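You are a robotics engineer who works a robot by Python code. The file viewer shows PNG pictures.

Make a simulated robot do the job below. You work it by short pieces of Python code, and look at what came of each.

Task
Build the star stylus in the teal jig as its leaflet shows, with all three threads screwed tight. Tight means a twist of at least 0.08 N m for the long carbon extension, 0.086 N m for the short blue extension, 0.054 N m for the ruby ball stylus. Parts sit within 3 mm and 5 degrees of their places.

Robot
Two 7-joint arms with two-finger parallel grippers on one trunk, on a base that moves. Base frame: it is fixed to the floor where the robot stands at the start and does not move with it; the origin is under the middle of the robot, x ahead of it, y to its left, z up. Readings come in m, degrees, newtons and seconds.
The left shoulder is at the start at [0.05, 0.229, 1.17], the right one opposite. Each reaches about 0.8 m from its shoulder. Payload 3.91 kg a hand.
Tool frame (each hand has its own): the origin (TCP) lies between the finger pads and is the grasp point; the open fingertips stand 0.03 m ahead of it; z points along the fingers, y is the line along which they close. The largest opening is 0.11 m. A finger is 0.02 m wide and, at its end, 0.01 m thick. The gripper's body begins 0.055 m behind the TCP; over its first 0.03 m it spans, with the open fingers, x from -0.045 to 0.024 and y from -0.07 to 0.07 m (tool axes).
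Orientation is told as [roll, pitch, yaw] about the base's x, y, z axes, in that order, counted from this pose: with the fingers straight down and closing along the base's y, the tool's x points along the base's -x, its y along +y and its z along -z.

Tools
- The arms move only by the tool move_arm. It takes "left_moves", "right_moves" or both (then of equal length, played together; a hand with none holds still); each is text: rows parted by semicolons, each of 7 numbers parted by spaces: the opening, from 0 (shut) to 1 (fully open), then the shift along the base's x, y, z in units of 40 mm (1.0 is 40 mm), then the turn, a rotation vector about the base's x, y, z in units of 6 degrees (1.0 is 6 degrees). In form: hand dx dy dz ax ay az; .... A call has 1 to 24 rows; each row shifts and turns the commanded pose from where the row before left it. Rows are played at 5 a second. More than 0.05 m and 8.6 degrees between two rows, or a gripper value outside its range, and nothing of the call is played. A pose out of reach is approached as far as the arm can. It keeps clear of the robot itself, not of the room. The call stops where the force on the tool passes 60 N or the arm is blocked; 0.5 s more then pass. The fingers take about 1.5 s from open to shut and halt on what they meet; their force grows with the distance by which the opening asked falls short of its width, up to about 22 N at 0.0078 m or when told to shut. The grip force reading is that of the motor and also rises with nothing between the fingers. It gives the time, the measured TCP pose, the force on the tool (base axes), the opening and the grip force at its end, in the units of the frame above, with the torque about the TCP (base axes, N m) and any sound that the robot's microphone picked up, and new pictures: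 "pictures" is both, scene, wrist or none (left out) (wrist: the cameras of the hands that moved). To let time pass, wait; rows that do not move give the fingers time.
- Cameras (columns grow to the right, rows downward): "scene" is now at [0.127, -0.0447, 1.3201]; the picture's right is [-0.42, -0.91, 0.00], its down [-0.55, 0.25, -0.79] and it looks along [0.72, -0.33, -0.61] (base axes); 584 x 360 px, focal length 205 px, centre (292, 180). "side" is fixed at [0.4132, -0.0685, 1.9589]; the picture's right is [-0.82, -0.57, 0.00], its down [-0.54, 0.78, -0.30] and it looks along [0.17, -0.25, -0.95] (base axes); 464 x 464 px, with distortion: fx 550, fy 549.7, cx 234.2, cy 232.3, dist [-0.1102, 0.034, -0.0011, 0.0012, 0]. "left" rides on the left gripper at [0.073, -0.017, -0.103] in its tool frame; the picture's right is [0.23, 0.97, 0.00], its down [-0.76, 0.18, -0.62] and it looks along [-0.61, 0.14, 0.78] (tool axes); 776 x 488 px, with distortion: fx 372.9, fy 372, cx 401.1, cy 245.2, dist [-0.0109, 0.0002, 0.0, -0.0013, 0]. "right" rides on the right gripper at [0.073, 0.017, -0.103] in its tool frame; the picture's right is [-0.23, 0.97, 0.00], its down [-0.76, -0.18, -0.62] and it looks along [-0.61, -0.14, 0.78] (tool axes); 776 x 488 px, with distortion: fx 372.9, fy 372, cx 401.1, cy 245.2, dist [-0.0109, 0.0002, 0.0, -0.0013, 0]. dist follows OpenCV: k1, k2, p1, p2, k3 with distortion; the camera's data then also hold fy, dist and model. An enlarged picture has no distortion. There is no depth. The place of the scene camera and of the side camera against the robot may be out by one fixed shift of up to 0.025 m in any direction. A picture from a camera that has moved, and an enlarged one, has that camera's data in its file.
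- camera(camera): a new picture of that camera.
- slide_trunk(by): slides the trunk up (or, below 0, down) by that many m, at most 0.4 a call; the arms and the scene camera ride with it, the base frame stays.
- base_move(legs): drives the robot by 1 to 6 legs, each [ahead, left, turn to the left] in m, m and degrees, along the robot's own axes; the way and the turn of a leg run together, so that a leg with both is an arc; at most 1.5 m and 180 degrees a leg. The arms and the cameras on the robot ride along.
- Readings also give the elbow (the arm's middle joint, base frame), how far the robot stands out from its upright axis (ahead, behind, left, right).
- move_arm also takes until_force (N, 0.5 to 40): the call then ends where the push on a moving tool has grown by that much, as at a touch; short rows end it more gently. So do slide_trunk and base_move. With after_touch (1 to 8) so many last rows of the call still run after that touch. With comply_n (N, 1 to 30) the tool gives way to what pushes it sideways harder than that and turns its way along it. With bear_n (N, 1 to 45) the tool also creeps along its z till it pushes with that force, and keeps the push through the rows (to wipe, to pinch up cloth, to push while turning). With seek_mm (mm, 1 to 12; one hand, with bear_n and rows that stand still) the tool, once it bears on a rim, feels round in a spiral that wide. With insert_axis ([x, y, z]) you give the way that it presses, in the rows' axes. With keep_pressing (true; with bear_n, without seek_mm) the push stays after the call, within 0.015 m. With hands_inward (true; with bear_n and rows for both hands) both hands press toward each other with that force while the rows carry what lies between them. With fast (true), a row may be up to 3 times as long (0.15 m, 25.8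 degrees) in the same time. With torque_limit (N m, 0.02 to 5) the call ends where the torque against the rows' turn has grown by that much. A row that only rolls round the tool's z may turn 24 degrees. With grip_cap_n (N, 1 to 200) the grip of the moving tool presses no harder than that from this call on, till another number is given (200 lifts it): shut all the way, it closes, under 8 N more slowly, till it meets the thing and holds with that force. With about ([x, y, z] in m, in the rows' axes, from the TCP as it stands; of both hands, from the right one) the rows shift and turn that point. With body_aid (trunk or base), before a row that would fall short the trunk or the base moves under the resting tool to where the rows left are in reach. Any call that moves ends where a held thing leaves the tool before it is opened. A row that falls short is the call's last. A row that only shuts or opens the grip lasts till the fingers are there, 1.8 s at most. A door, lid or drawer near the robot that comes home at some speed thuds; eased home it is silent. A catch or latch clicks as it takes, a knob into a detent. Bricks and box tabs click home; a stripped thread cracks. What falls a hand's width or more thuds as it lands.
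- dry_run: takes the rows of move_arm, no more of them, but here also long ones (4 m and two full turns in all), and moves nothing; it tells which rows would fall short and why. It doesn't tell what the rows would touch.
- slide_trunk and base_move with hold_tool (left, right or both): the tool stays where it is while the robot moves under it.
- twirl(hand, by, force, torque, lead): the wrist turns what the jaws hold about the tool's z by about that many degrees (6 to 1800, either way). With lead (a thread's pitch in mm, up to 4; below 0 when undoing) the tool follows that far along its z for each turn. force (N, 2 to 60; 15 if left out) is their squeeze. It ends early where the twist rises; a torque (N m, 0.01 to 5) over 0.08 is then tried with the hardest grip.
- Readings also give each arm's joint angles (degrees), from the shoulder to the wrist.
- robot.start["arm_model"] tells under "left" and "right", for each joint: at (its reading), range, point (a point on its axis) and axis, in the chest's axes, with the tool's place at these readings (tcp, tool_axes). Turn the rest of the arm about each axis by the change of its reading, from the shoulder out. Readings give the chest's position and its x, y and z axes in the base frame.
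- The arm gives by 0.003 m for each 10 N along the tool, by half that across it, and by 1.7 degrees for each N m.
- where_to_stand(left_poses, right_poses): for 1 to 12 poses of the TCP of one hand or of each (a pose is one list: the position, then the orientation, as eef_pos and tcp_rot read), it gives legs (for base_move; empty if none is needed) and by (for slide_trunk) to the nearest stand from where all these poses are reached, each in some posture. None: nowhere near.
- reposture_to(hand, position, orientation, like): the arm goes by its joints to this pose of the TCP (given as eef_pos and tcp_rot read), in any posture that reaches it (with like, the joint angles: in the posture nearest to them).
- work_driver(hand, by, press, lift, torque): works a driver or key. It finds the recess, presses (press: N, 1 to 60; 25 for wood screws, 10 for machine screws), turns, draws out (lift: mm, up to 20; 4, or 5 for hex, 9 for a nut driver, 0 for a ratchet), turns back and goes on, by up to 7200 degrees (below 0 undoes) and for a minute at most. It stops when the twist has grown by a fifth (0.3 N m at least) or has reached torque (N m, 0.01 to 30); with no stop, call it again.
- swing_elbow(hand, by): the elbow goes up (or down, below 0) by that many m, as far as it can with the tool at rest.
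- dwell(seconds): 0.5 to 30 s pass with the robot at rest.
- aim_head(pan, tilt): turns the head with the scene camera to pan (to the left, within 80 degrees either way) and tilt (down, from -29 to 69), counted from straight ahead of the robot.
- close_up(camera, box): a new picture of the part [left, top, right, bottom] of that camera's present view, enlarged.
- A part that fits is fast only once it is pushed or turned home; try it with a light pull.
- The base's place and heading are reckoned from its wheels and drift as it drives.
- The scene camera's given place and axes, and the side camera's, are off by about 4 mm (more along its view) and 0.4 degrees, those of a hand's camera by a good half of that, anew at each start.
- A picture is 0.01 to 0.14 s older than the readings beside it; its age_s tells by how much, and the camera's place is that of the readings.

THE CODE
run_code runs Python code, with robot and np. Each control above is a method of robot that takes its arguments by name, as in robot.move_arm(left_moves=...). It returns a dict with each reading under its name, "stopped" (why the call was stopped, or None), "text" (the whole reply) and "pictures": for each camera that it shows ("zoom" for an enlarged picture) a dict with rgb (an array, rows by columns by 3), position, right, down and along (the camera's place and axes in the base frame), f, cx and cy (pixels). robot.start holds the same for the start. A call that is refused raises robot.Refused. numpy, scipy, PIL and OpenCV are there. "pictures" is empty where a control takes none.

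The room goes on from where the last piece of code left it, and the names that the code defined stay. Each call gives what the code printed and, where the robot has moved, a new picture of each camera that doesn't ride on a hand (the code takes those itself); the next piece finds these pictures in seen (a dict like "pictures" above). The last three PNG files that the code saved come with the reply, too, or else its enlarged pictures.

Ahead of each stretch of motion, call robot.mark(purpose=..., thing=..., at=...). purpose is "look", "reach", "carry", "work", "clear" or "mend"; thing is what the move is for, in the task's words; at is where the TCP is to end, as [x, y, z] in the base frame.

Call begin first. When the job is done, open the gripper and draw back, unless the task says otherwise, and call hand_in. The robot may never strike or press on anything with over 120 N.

Request:
begin()

```text
The code runs in /workdir/runs/start0.
time_s: 0.0
left_eef_pos: [0.2951, 0.3298, 1.0919]
left_tcp_rot: [0.0, -0.1, 0.0]
left_force: [0.2, 0.3, 0.4]
left_torque: [-0.04, 0.04, -0.01]
left_grip_width: 0.1098
left_gripper_force: 0.0
left_joint angles: [7.2, 115.9, 6.2, 131.6, -61.7, 83.0, -140.5]
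left_elbow: [0.054, 0.5062, 1.3097]
right_eef_pos: [0.3185, -0.3596, 1.1197]
right_tcp_rot: [0.0, 0.0, 0.0]
right_force: [0.4, -0.5, -0.5]
right_torque: [0.01, 0.01, -0.03]
right_grip_width: 0.1101
right_gripper_force: 0.1
right_joint angles: [-6.8, 103.7, 28.2, 122.2, -66.9, 99.9, -141.5]
right_elbow: [0.0755, -0.5289, 1.2491]
trunk travel left (down, up): [-0.39, 0.113]
robot x, y, heading: [0.0002, 0.0029, -0.1]
stands out: [0.367, 0.295, 0.581, 0.597]
chest position: [-0.0001, -0.001, 1.1697]
chest axes: [[1.0, 0.0, 0.0], [0.0, 1.0, 0.0], [0.0, 0.0, 1.0]]
head pan, tilt: [-24.6, 37.5]
at 0 s; pictures: scene, side
```

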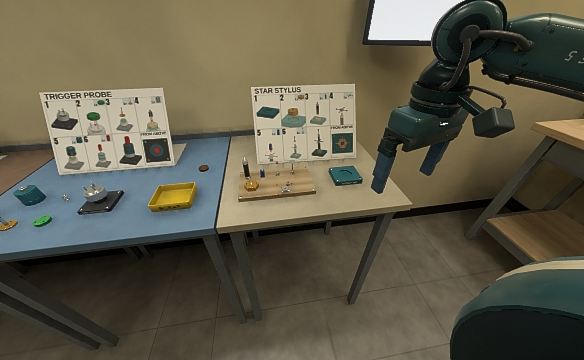

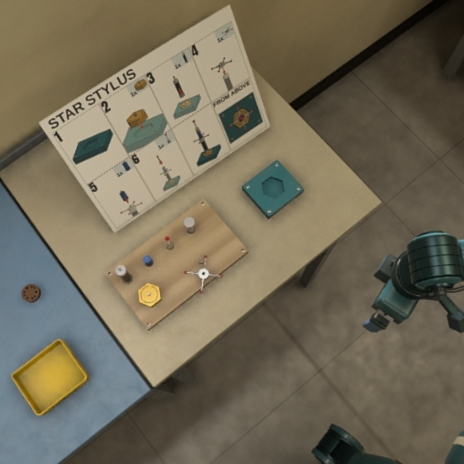

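```python
from PIL import Image
import json
def sv(r,name,key='zoom',scale=1):
    im=Image.fromarray(r['pictures'][key]['rgb'])
    if scale!=1: im=im.resize((im.width*scale,im.height*scale),Image.LANCZOS)
    im.save(name); return r['pictures'][key]
print(robot.start.keys())
print(json.dumps(robot.start['arm_model']))
r=robot.close_up(camera='side',box=[30,0,280,240]); p=sv(r,'a.png'); print(r['text']); print({k:v for k,v in p.items() if k!='rgb'}, p['rgb'].shape)
r=robot.close_up(camera='scene',box=[245,78,365,170]); p=sv(r,'b.png')
r=robot.close_up(camera='side',box=[95,150,315,340]); p=sv(r,'c.png')
```

```text
dict_keys(['stopped', 'text', 'time_s', 'left_eef_pos', 'left_tcp_rot', 'left_force', 'left_torque', 'left_grip_width', 'left_gripper_force', 'left_joint angles', 'left_elbow', 'right_eef_pos', 'right_tcp_rot', 'right_force', 'right_torque', 'right_grip_width', 'right_gripper_force', 'right_joint angles', 'right_elbow', 'trunk travel left (down, up)', 'robot x, y, heading', 'stands out', 'chest position', 'chest axes', 'head pan, tilt', 'pictures', 'arm_model'])
{"left": {"at": [7.21, 115.93, 6.18, 131.55, -61.66, 82.96, -140.47], "range": [[-66.0, 170.0], [-23.0, 147.0], [-147.0, 147.0], [2.0, 144.0], [-164.0, 164.0], [-115.0, 115.0], [-172.0, 172.0]], "point": [[0.05, 0.1646, 0.0], [0.05, 0.229, 0.0], [0.0449, 0.3126, 0.0403], [0.0525, 0.5069, 0.1389], [0.1381, 0.459, 0.1366], [0.2942, 0.3302, 0.1116], [0.2942, 0.3302, 0.0566]], "axis": [[0.0, -1.0, 0.0], [0.9921, 0.0, 0.1255], [0.0549, -0.8993, -0.4338], [0.219, 0.4347, -0.8735], [-0.7655, 0.6317, 0.1225], [0.6365, 0.7713, -0.0001], [0.0, 0.0001, 1.0]], "slides": [false, false, false, false, false, false, false], "tcp": [0.2942, 0.3302, -0.0784], "tool_axes": [[-1.0, 0.0, 0.0], [0.0, 1.0, -0.0001], [0.0,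 -0.0001, -1.0]]}, "right": {"at": [-6.82, 103.68, 28.22, 122.24, -66.94, 99.93, -141.5], "range": [[-66.0, 170.0], [-23.0, 147.0], [-147.0, 147.0], [2.0, 144.0], [-164.0, 164.0], [-115.0, 115.0], [-172.0, 172.0]], "point": [[0.05, -0.1646, 0.0], [0.05, -0.229, 0.0], [0.0526, -0.3194, 0.0218], [0.0773, -0.528, 0.0798], [0.1617, -0.4844, 0.1041], [0.319, -0.3593, 0.1391], [0.319, -0.3594, 0.0841]], "axis": [[0.0, -1.0, 0.0], [-0.9929, 0.0, 0.1188], [0.0281, -0.9716, 0.2348], [-0.3678, 0.2084, 0.9063], [0.7712, 0.613, 0.172], [-0.6222, 0.7829, -0.0003], [-0.0002, -0.0005, -1.0]], "slides": [false, false, false, false, false, false, false], "tcp": [0.319, -0.3594, -0.0509], "tool_axes": [[-1.0, 0.0004, 0.0002], [0.0004, 1.0, -0.0005], [-0.0002, -0.0005, -1.0]]}}
1.80 times; it has an f, cx and cy of its own
{'position': array([ 0.4132, -0.0685,  1.9589]), 'right': array([-0.8207, -0.5713,  0.    ]), 'down': array([-0.5442,  0.7818, -0.3042]), 'along': array([ 0.1738, -0.2497, -0.9526]), 'f': 989.0, 'cx': 380.2, 'cy': 439.0, 'age_s': 0.091} (464, 464, 3)
at 0 s; pictures: a.png, b.png, c.png
```

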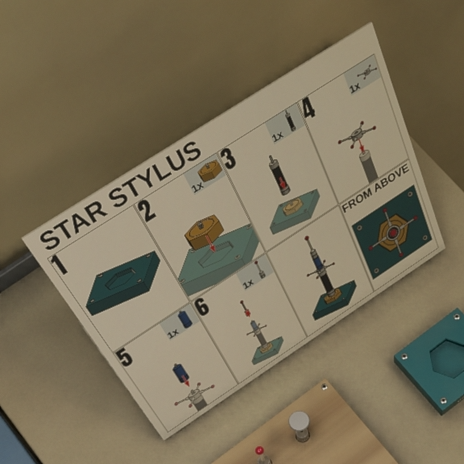

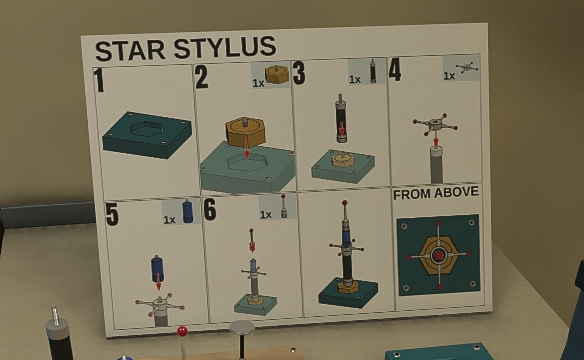

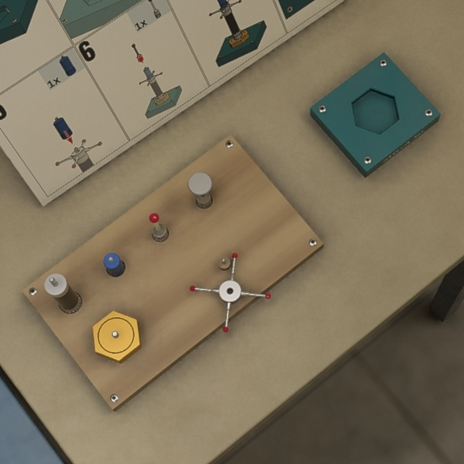

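```python
r=robot.close_up(camera='scene',box=[300,114,360,160]); p=sv(r,'a.png',scale=2)
r=robot.close_up(camera='scene',box=[275,85,360,130]); p=sv(r,'b.png',scale=2)
r=robot.close_up(camera='scene',box=[250,120,330,165]); p=sv(r,'c.png',scale=2)
```

```text
at 0 s; pictures: a.png, b.png, c.png
```

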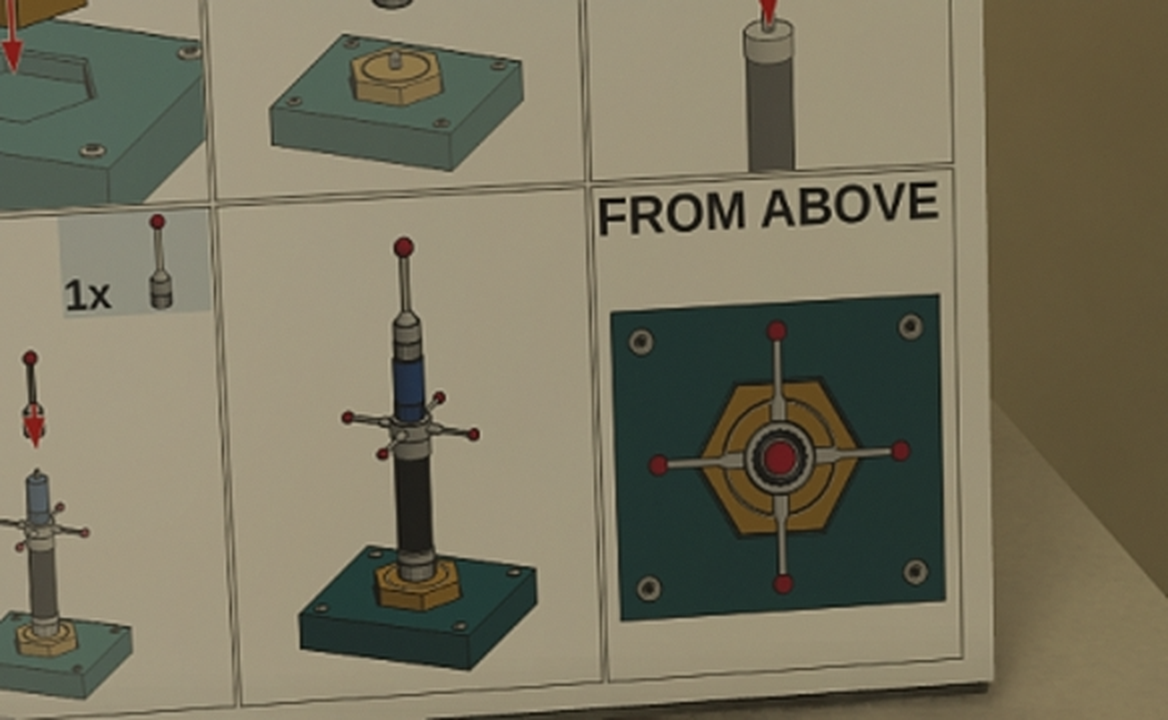

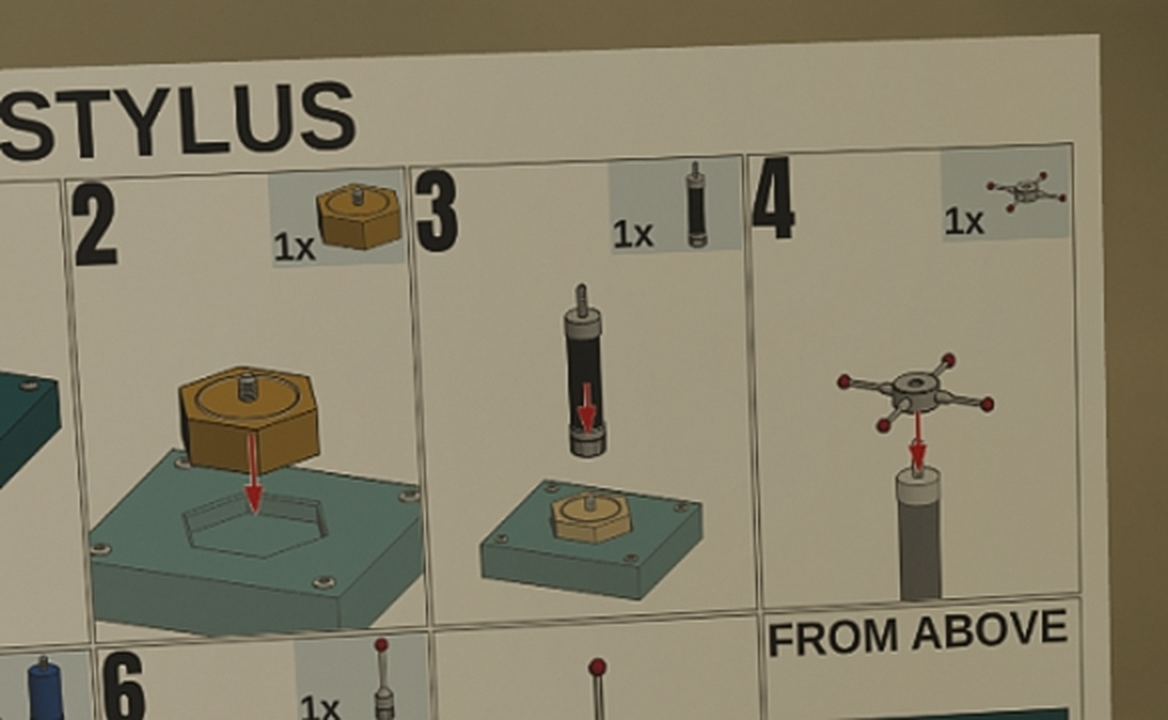

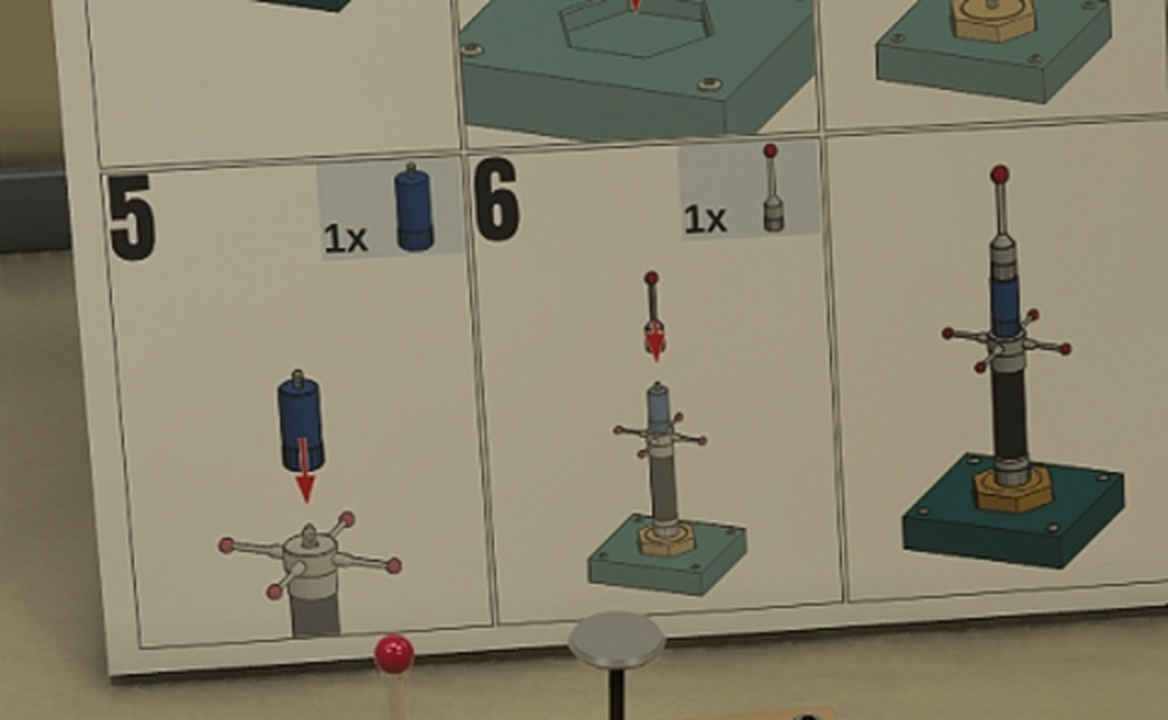

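```python
r=robot.close_up(camera='scene',box=[232,150,322,205]); p=sv(r,'a.png',scale=2); Z_scene_board=p
r=robot.close_up(camera='side',box=[110,240,185,315]); p=sv(r,'b.png',scale=2); Z_side_L=p
r=robot.close_up(camera='side',box=[155,210,240,295]); p=sv(r,'c.png',scale=2); Z_side_R=p
```

```text
at 0 s; pictures: a.png, b.png, c.png
```

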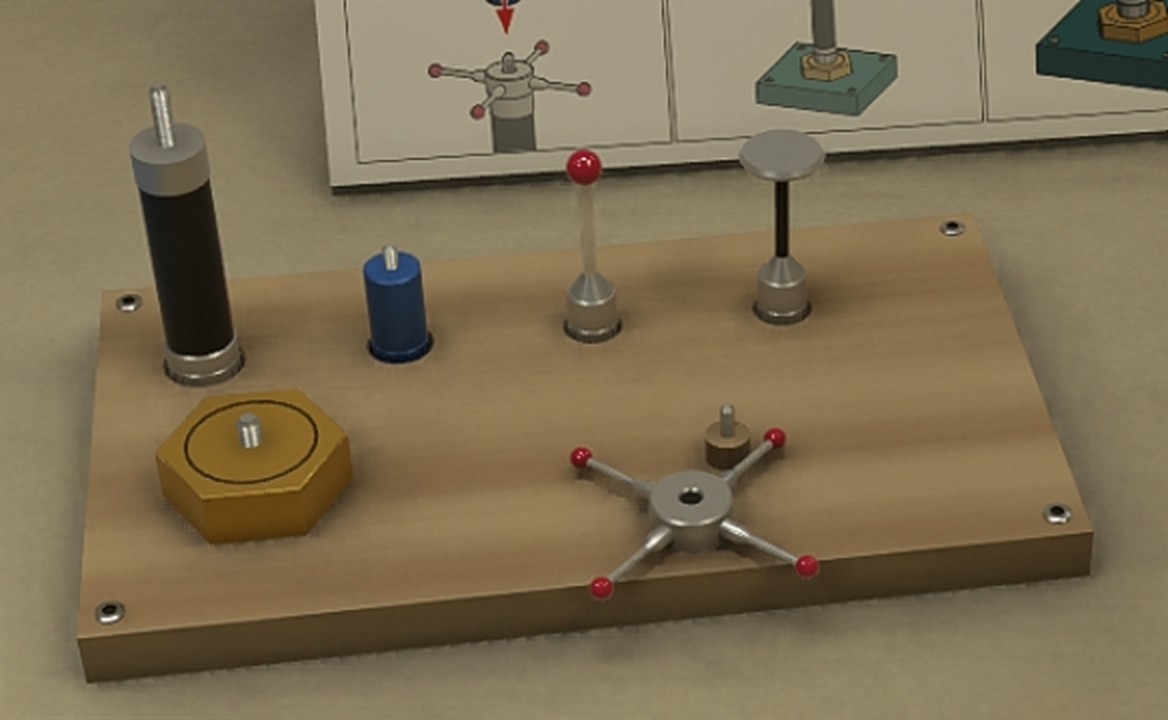

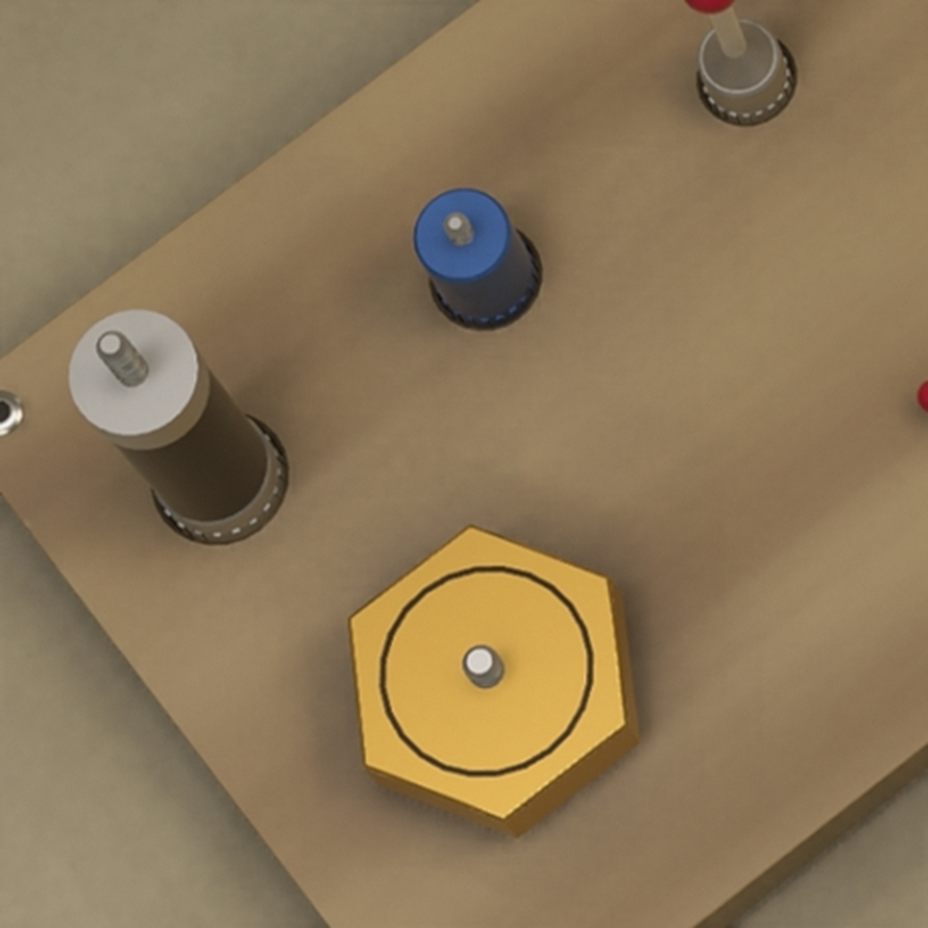

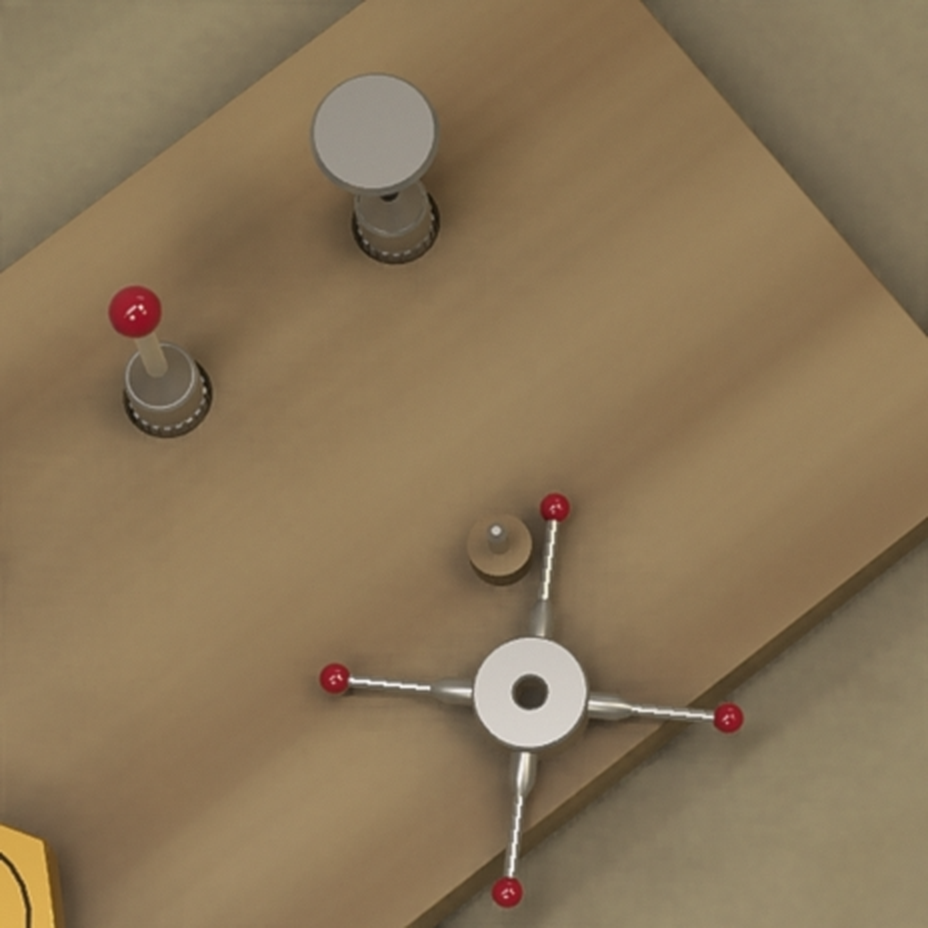

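```python
def ray(p,u,v):
    d=np.array(p['along'])+np.array(p['right'])*(u-p['cx'])/p['f']+np.array(p['down'])*(v-p['cy'])/p.get('fy',p['f'])
    return np.array(p['position']),d/np.linalg.norm(d)
def tri(rays):
    A=np.zeros((3,3));b=np.zeros(3)
    for o,d in rays:
        M=np.eye(3)-np.outer(d,d);A+=M;b+=M@o
    x=np.linalg.solve(A,b)
    return x,[float(np.linalg.norm(np.cross(x-o,d))) for o,d in rays]
def onz(p,u,v,z):
    o,d=ray(p,u,v);return o+d*(z-o[2])/d[2]
def proj(p,X):
    q=np.array(X)-p['position']; w=q@p['along']
    return np.stack([p['cx']+p['f']*(q@p['right'])/w,p['cy']+p.get('fy',p['f'])*(q@p['down'])/w],-1)
np.set_printoptions(precision=4,suppress=True,linewidth=160)
h=lambda u,v:((u+.5)/2-.5,(v+.5)/2-.5)
pts={'hexstud':((248,420),(480,660),Z_side_L),'carbtop':((159,91),(110,345),Z_side_L),'bluetop':((390,249),(454,223),Z_side_L),
'ruby':((584,167),(135,311),Z_side_R),'disc':((782,153),(375,131),Z_side_R),'starhole':((690,496),(530,691),Z_side_R),
's1':((581,458),(334,678),Z_side_R),'s2':((775,438),(555,507),Z_side_R),'s3':((807,566),(729,718),Z_side_R),'s4':((601,587),(507,892),Z_side_R),'peg':((727,407),(496,530),Z_side_R)}
for k,(a,b,Z) in pts.items():
    print(k,*tri([ray(Z_scene_board,*h(*a)),ray(Z,*h(*b))]))
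r=robot.close_up(camera='scene',box=[320,158,372,194]); Z_scene_jig=sv(r,'a.png',scale=2)
r=robot.close_up(camera='side',box=[234,150,312,228]); Z_side_jig=sv(r,'b.png',scale=2)
print(robot.start['pictures']['scene'].keys())
r=robot.camera(camera='right'); sv(r,'c.png','right'); print({k:v for k,v in r['pictures']['right'].items() if k!='rgb'})
```

```text
hexstud [ 0.6725 -0.1458  0.8986] [0.0008140070627924554, 0.0008140070627924271]
carbtop [ 0.7328 -0.1473  0.9631] [0.0009595204005354397, 0.000959520400535502]
bluetop [ 0.7173 -0.1995  0.9084] [0.0009244815624403447, 0.0009244815624404102]
ruby [ 0.7018 -0.2515  0.9301] [0.0011670226913777497, 0.0011670226913777608]
disc [ 0.6869 -0.3038  0.9294] [0.001363510544947559, 0.0013635105449476346]
starhole [ 0.6103 -0.2424  0.8867] [0.001011589070344576, 0.0010115890703446557]
s1 [ 0.6424 -0.2248  0.8816] [0.0008199394467772635, 0.0008199394467772874]
s2 [ 0.6279 -0.2743  0.8823] [0.0010595801122135207, 0.0010595801122134313]
s3 [ 0.578  -0.2601  0.8824] [0.0009058322184301539, 0.0009058322184302295]
s4 [ 0.5925 -0.2105  0.8821] [0.0007120475174163002, 0.0007120475174163052]
peg [ 0.632  -0.2624  0.8936] [0.001035676752159348, 0.0010356767521594028]
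dict_keys(['position', 'right', 'down', 'along', 'f', 'cx', 'cy', 'age_s', 'rgb'])
{'position': array([ 0.2455, -0.3419,  1.2215]), 'right': array([ 0.2278,  0.9738, -0.0007]), 'down': array([ 0.7616, -0.1777,  0.6232]), 'along': array([ 0.6067, -0.1425, -0.7821]), 'f': 372.9, 'cx': 401.1, 'cy': 245.2, 'fy': 372.0, 'dist': array([-0.0109,  0.0002,  0.    , -0.0013,  0.    ]), 'model': 'radial', 'age_s': 0.026}
at 0 s; pictures: a.png, b.png, c.png
```

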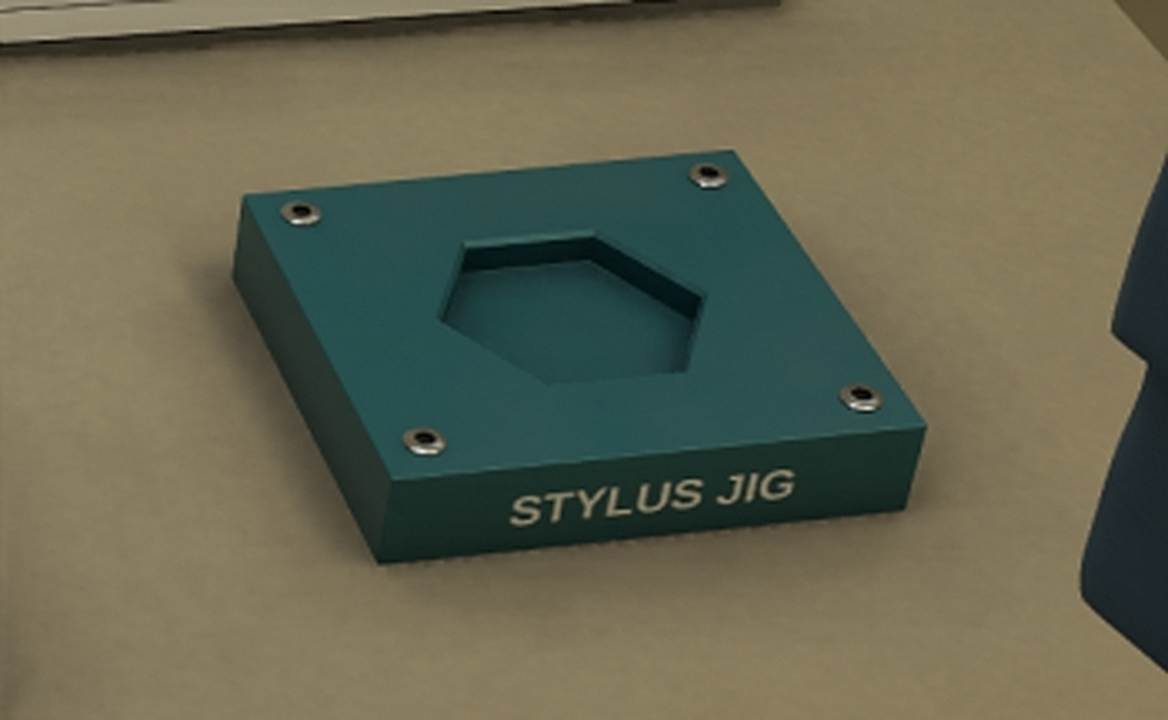

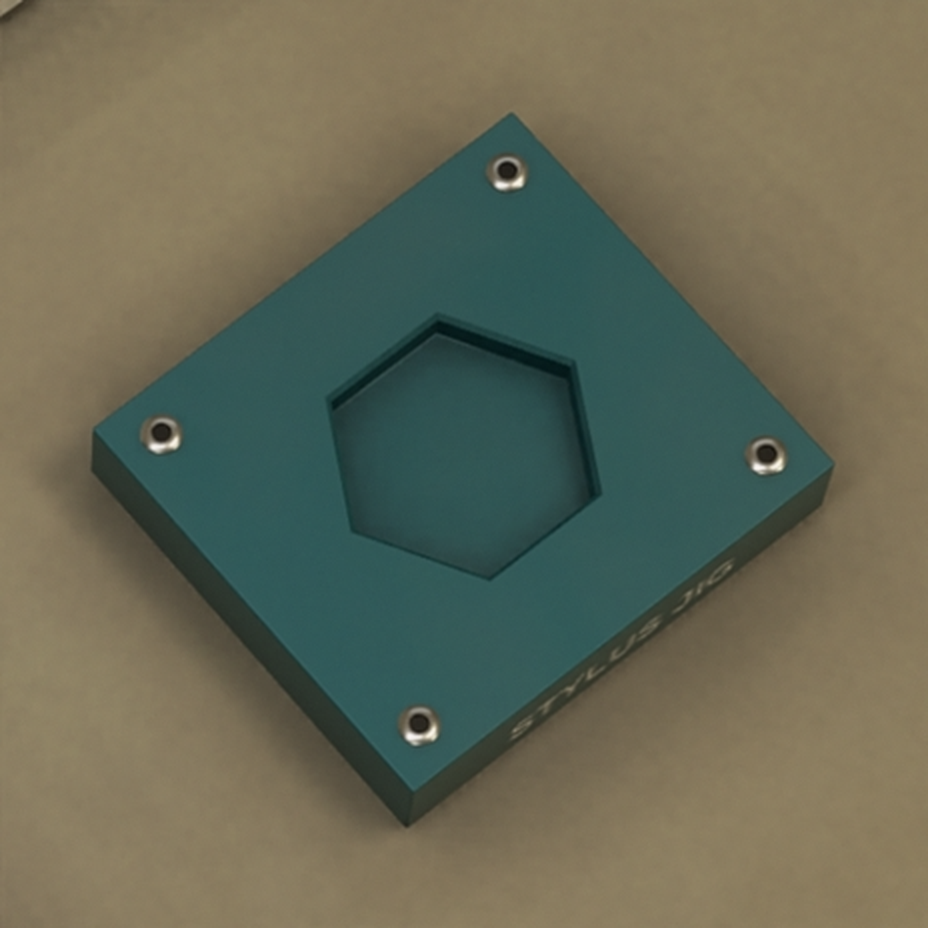

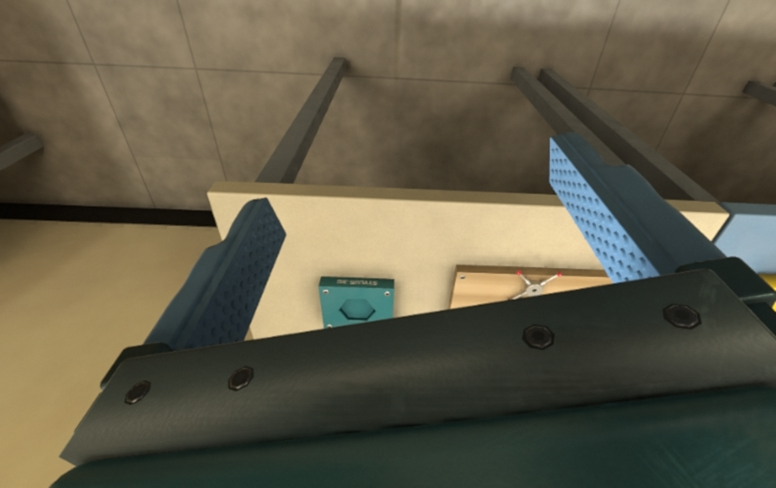

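```python
J={'sBL':((301,211),(161,432)),'sBR':((708,173),(507,170)),'sFR':((861,395),(766,453)),'sFL':((424,438),(418,723)),
'cBL':((244,196),(95,429)),'cBR':((734,150),(512,112)),'cFR':((927,426),(835,464)),'cFL':((393,479),(415,792)),'bFL':((379,564),(407,827)),
'h1':((462,241),(326,400)),'h2':((597,230),(437,312)),'h3':((709,295),(575,360)),'h4':((687,372),(602,494)),'h5':((548,385),(489,581)),'h6':((437,319),(350,533)),'h2b':((590,260),(437,333))}
JP={}
for k,(a,b) in J.items():
    x,e=tri([ray(Z_scene_jig,*h(*a)),ray(Z_side_jig,*h(*b))]);JP[k]=x;print(k,x,np.round(e[0],4))
for a,b in [('sBL','sBR'),('sFL','sFR'),('sFL','sBL'),('sFR','sBR')]:
    d=JP[b]-JP[a];print(a,b,np.linalg.norm(d),np.degrees(np.arctan2(d[1],d[0])))
S0=robot.start['pictures']['scene']
for n,(u,v) in {'tFL':(217,228),'tFR':(412,204),'leafL':(258,164),'leafR':(353,159),'blueFR':(214,229),'blueFL':(0,255)}.items(): print(n,onz(S0,u,v,0.859))
import cv2
def und(p,u,v):
    if 'dist' not in p: return u,v
    K=np.array([[p['f'],0,p['cx']],[0,p['fy'],p['cy']],[0,0,1]])
    return cv2.undistortPoints(np.array([[[u,v]]],float),K,np.array(p['dist']),P=K)[0,0]
D0=robot.start['pictures']['side']
print('leafTL',tri([ray(S0,251,87),ray(D0,*und(D0,39,121))]))
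print('leafTR',tri([ray(S0,355,84),ray(D0,*und(D0,230,6))]))
r=robot.close_up(camera='right',box=[305,265,410,335]); Z_r0_jig=sv(r,'a.png',scale=2)
r=robot.close_up(camera='right',box=[440,250,580,320]); Z_r0_star=sv(r,'b.png',scale=2)
r=robot.camera(camera='left'); sv(r,'c.png','left')
```

```text
sBL [ 0.6454 -0.449   0.8837] 0.0015
sBR [ 0.6231 -0.5264  0.8843] 0.0017
sFR [ 0.5551 -0.5071  0.8838] 0.0016
sFL [ 0.5773 -0.4295  0.8835] 0.0014
cBL [ 0.6557 -0.4432  0.8825] 0.0015
cBR [ 0.6289 -0.5371  0.8831] 0.0015
cFR [ 0.544  -0.5128  0.8827] 0.0016
cFL [ 0.5708 -0.4188  0.8825] 0.0014
bFL [ 0.571  -0.4189  0.8633] 0.0013
h1 [ 0.6249 -0.4711  0.8834] 0.0014
h2 [ 0.6182 -0.4969  0.8826] 0.0014
h3 [ 0.5929 -0.5035  0.8821] 0.0015
h4 [ 0.5748 -0.4844  0.8826] 0.0015
h5 [ 0.582  -0.4593  0.8826] 0.0013
h6 [ 0.6072 -0.453   0.8825] 0.0012
h2b [ 0.6171 -0.4957  0.8768] 0.0015
sBL sBR 0.08048121032014334 -106.09848477401793
sFL sFR 0.08070070979061854 -106.01388559492295
sFL sBL 0.07085468698121775 -15.973635417593263
sFR sBR 0.07073785648468787 -15.794380992386612
tFL [ 0.5588 -0.0094  0.859 ]
tFR [ 0.3983 -0.5916  0.859 ]
leafL [ 0.8293 -0.2131  0.859 ]
leafR [ 0.6983 -0.5922  0.859 ]
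blueFR [ 0.5587 -0.0012  0.859 ]
blueFL [0.6974 0.4966 0.859 ]
leafTL (array([ 0.9614, -0.257 ,  1.1228]), [0.003351472086744077, 0.003351472086744192])
leafTR (array([ 0.8268, -0.6453,  1.1248]), [0.0019831063271825104, 0.001983106327182344])
at 0 s; pictures: a.png, b.png, c.png
```

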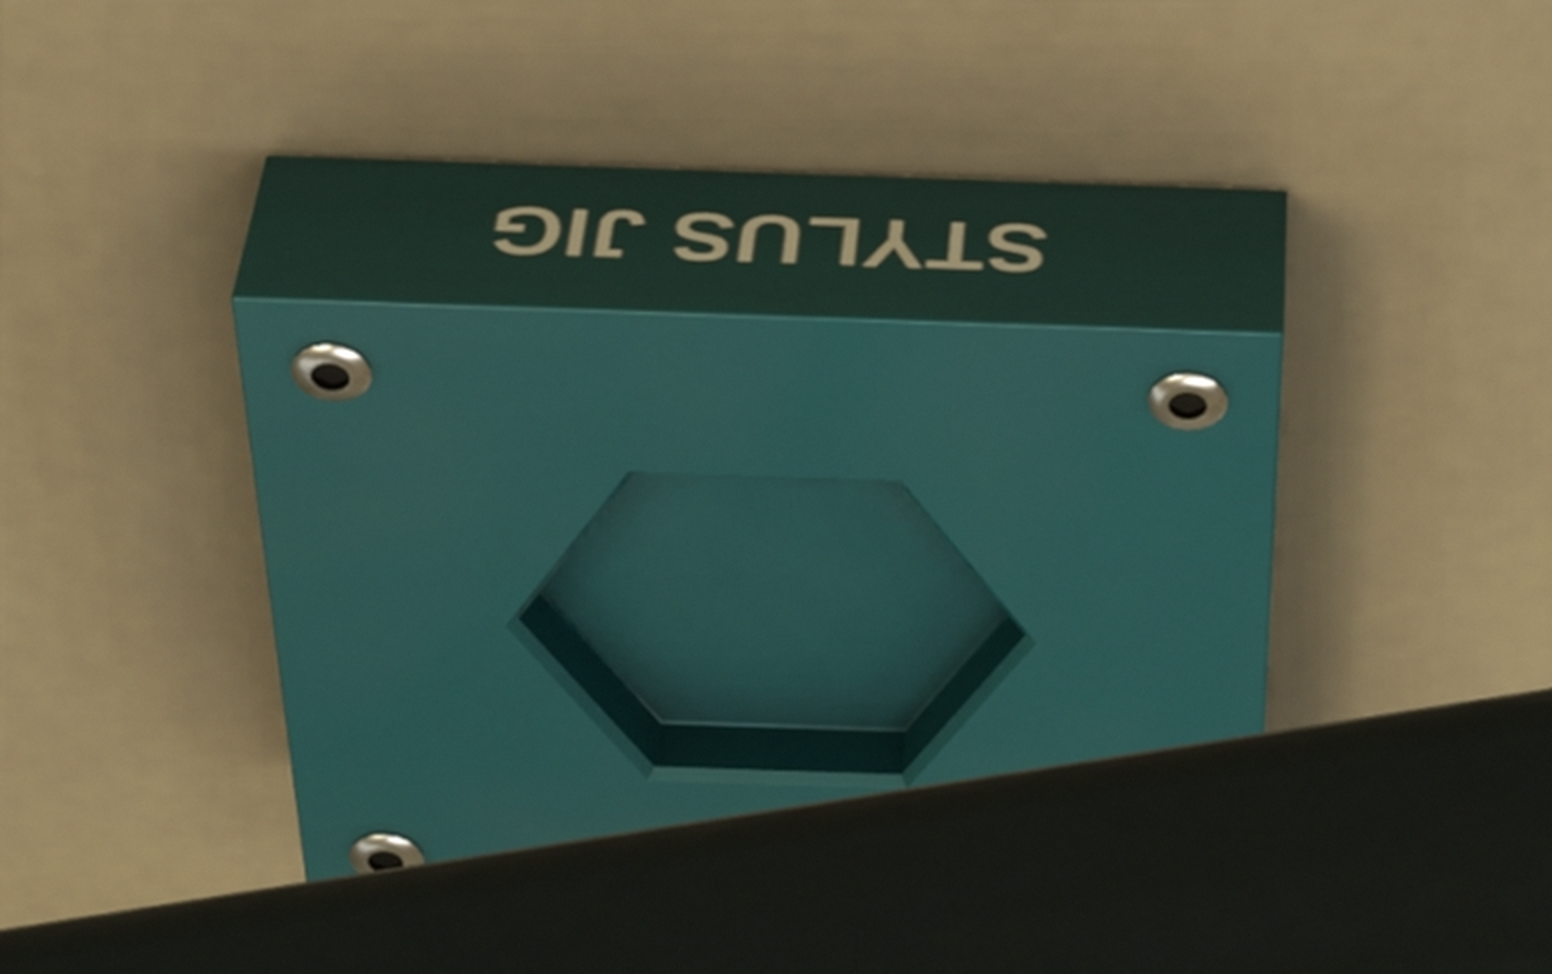

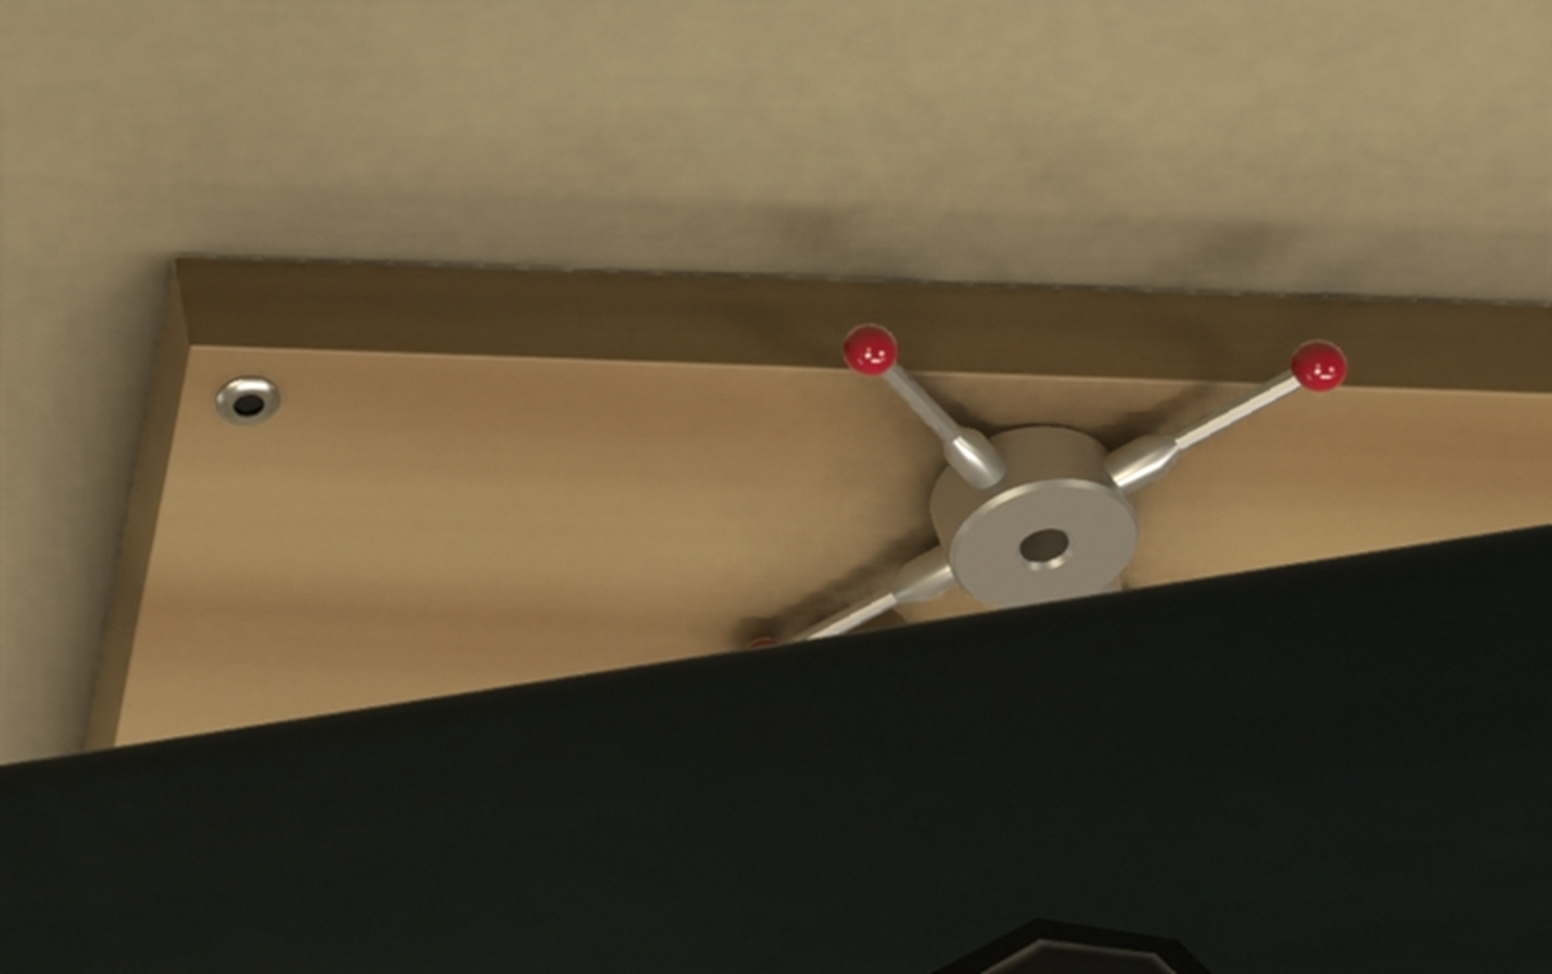

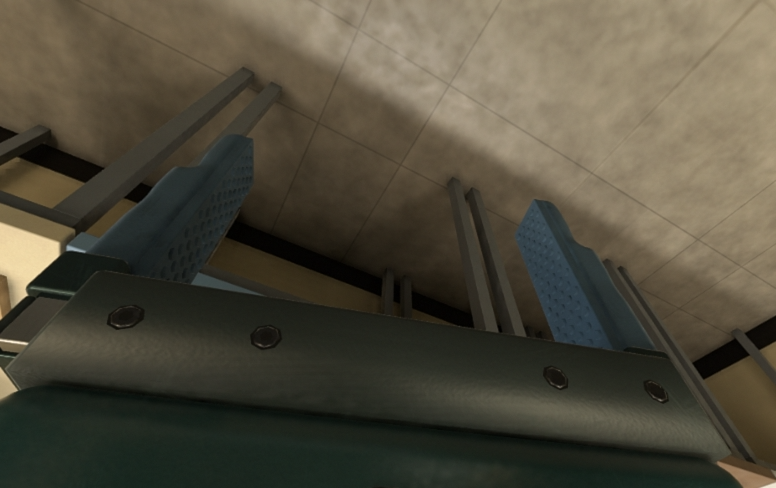

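```python
from scipy.optimize import least_squares
from scipy.spatial.transform import Rotation as Rot
PP={k:tri([ray(Z_scene_board,*h(*a)),ray(Z,*h(*b))])[0] for k,(a,b,Z) in pts.items()}
ob=[(JP['sFR'],Z_r0_jig,(330,376)),(JP['sFL'],Z_r0_jig,(1187,405)),(JP['sBR'],Z_r0_jig,(385,862)),(JP['cFL'],Z_r0_jig,(1282,334)),(JP['cFR'],Z_r0_jig,(234,297)),
(PP['starhole'],Z_r0_star,(1046,549)),(PP['s3'],Z_r0_star,(870,350)),(PP['s4'],Z_r0_star,(1319,365))]
f=lambda s:np.concatenate([proj(p,X+s)-np.array(h(*uv)) for X,p,uv in ob])
s=least_squares(f,np.zeros(3));print(s.x,s.fun)
r=robot.close_up(camera='scene',box=[360,125,460,200]); Z_scene_fing=sv(r,'a.png',scale=2)
r=robot.close_up(camera='right',box=[520,120,700,290]); Z_r0_f1=sv(r,'b.png',scale=2)
r=robot.close_up(camera='right',box=[150,185,310,355]); Z_r0_f2=sv(r,'c.png',scale=2)
```

```text
[ 0.0092 -0.0109 -0.0038] [-0.0724  1.0222  1.65    0.5372 -0.0868  2.9308  1.1323 -0.6261 -1.0929  0.4505 -1.2443 -1.955   0.0636 -1.8756 -0.6963 -1.1503]
at 0 s; pictures: a.png, b.png, c.png
```

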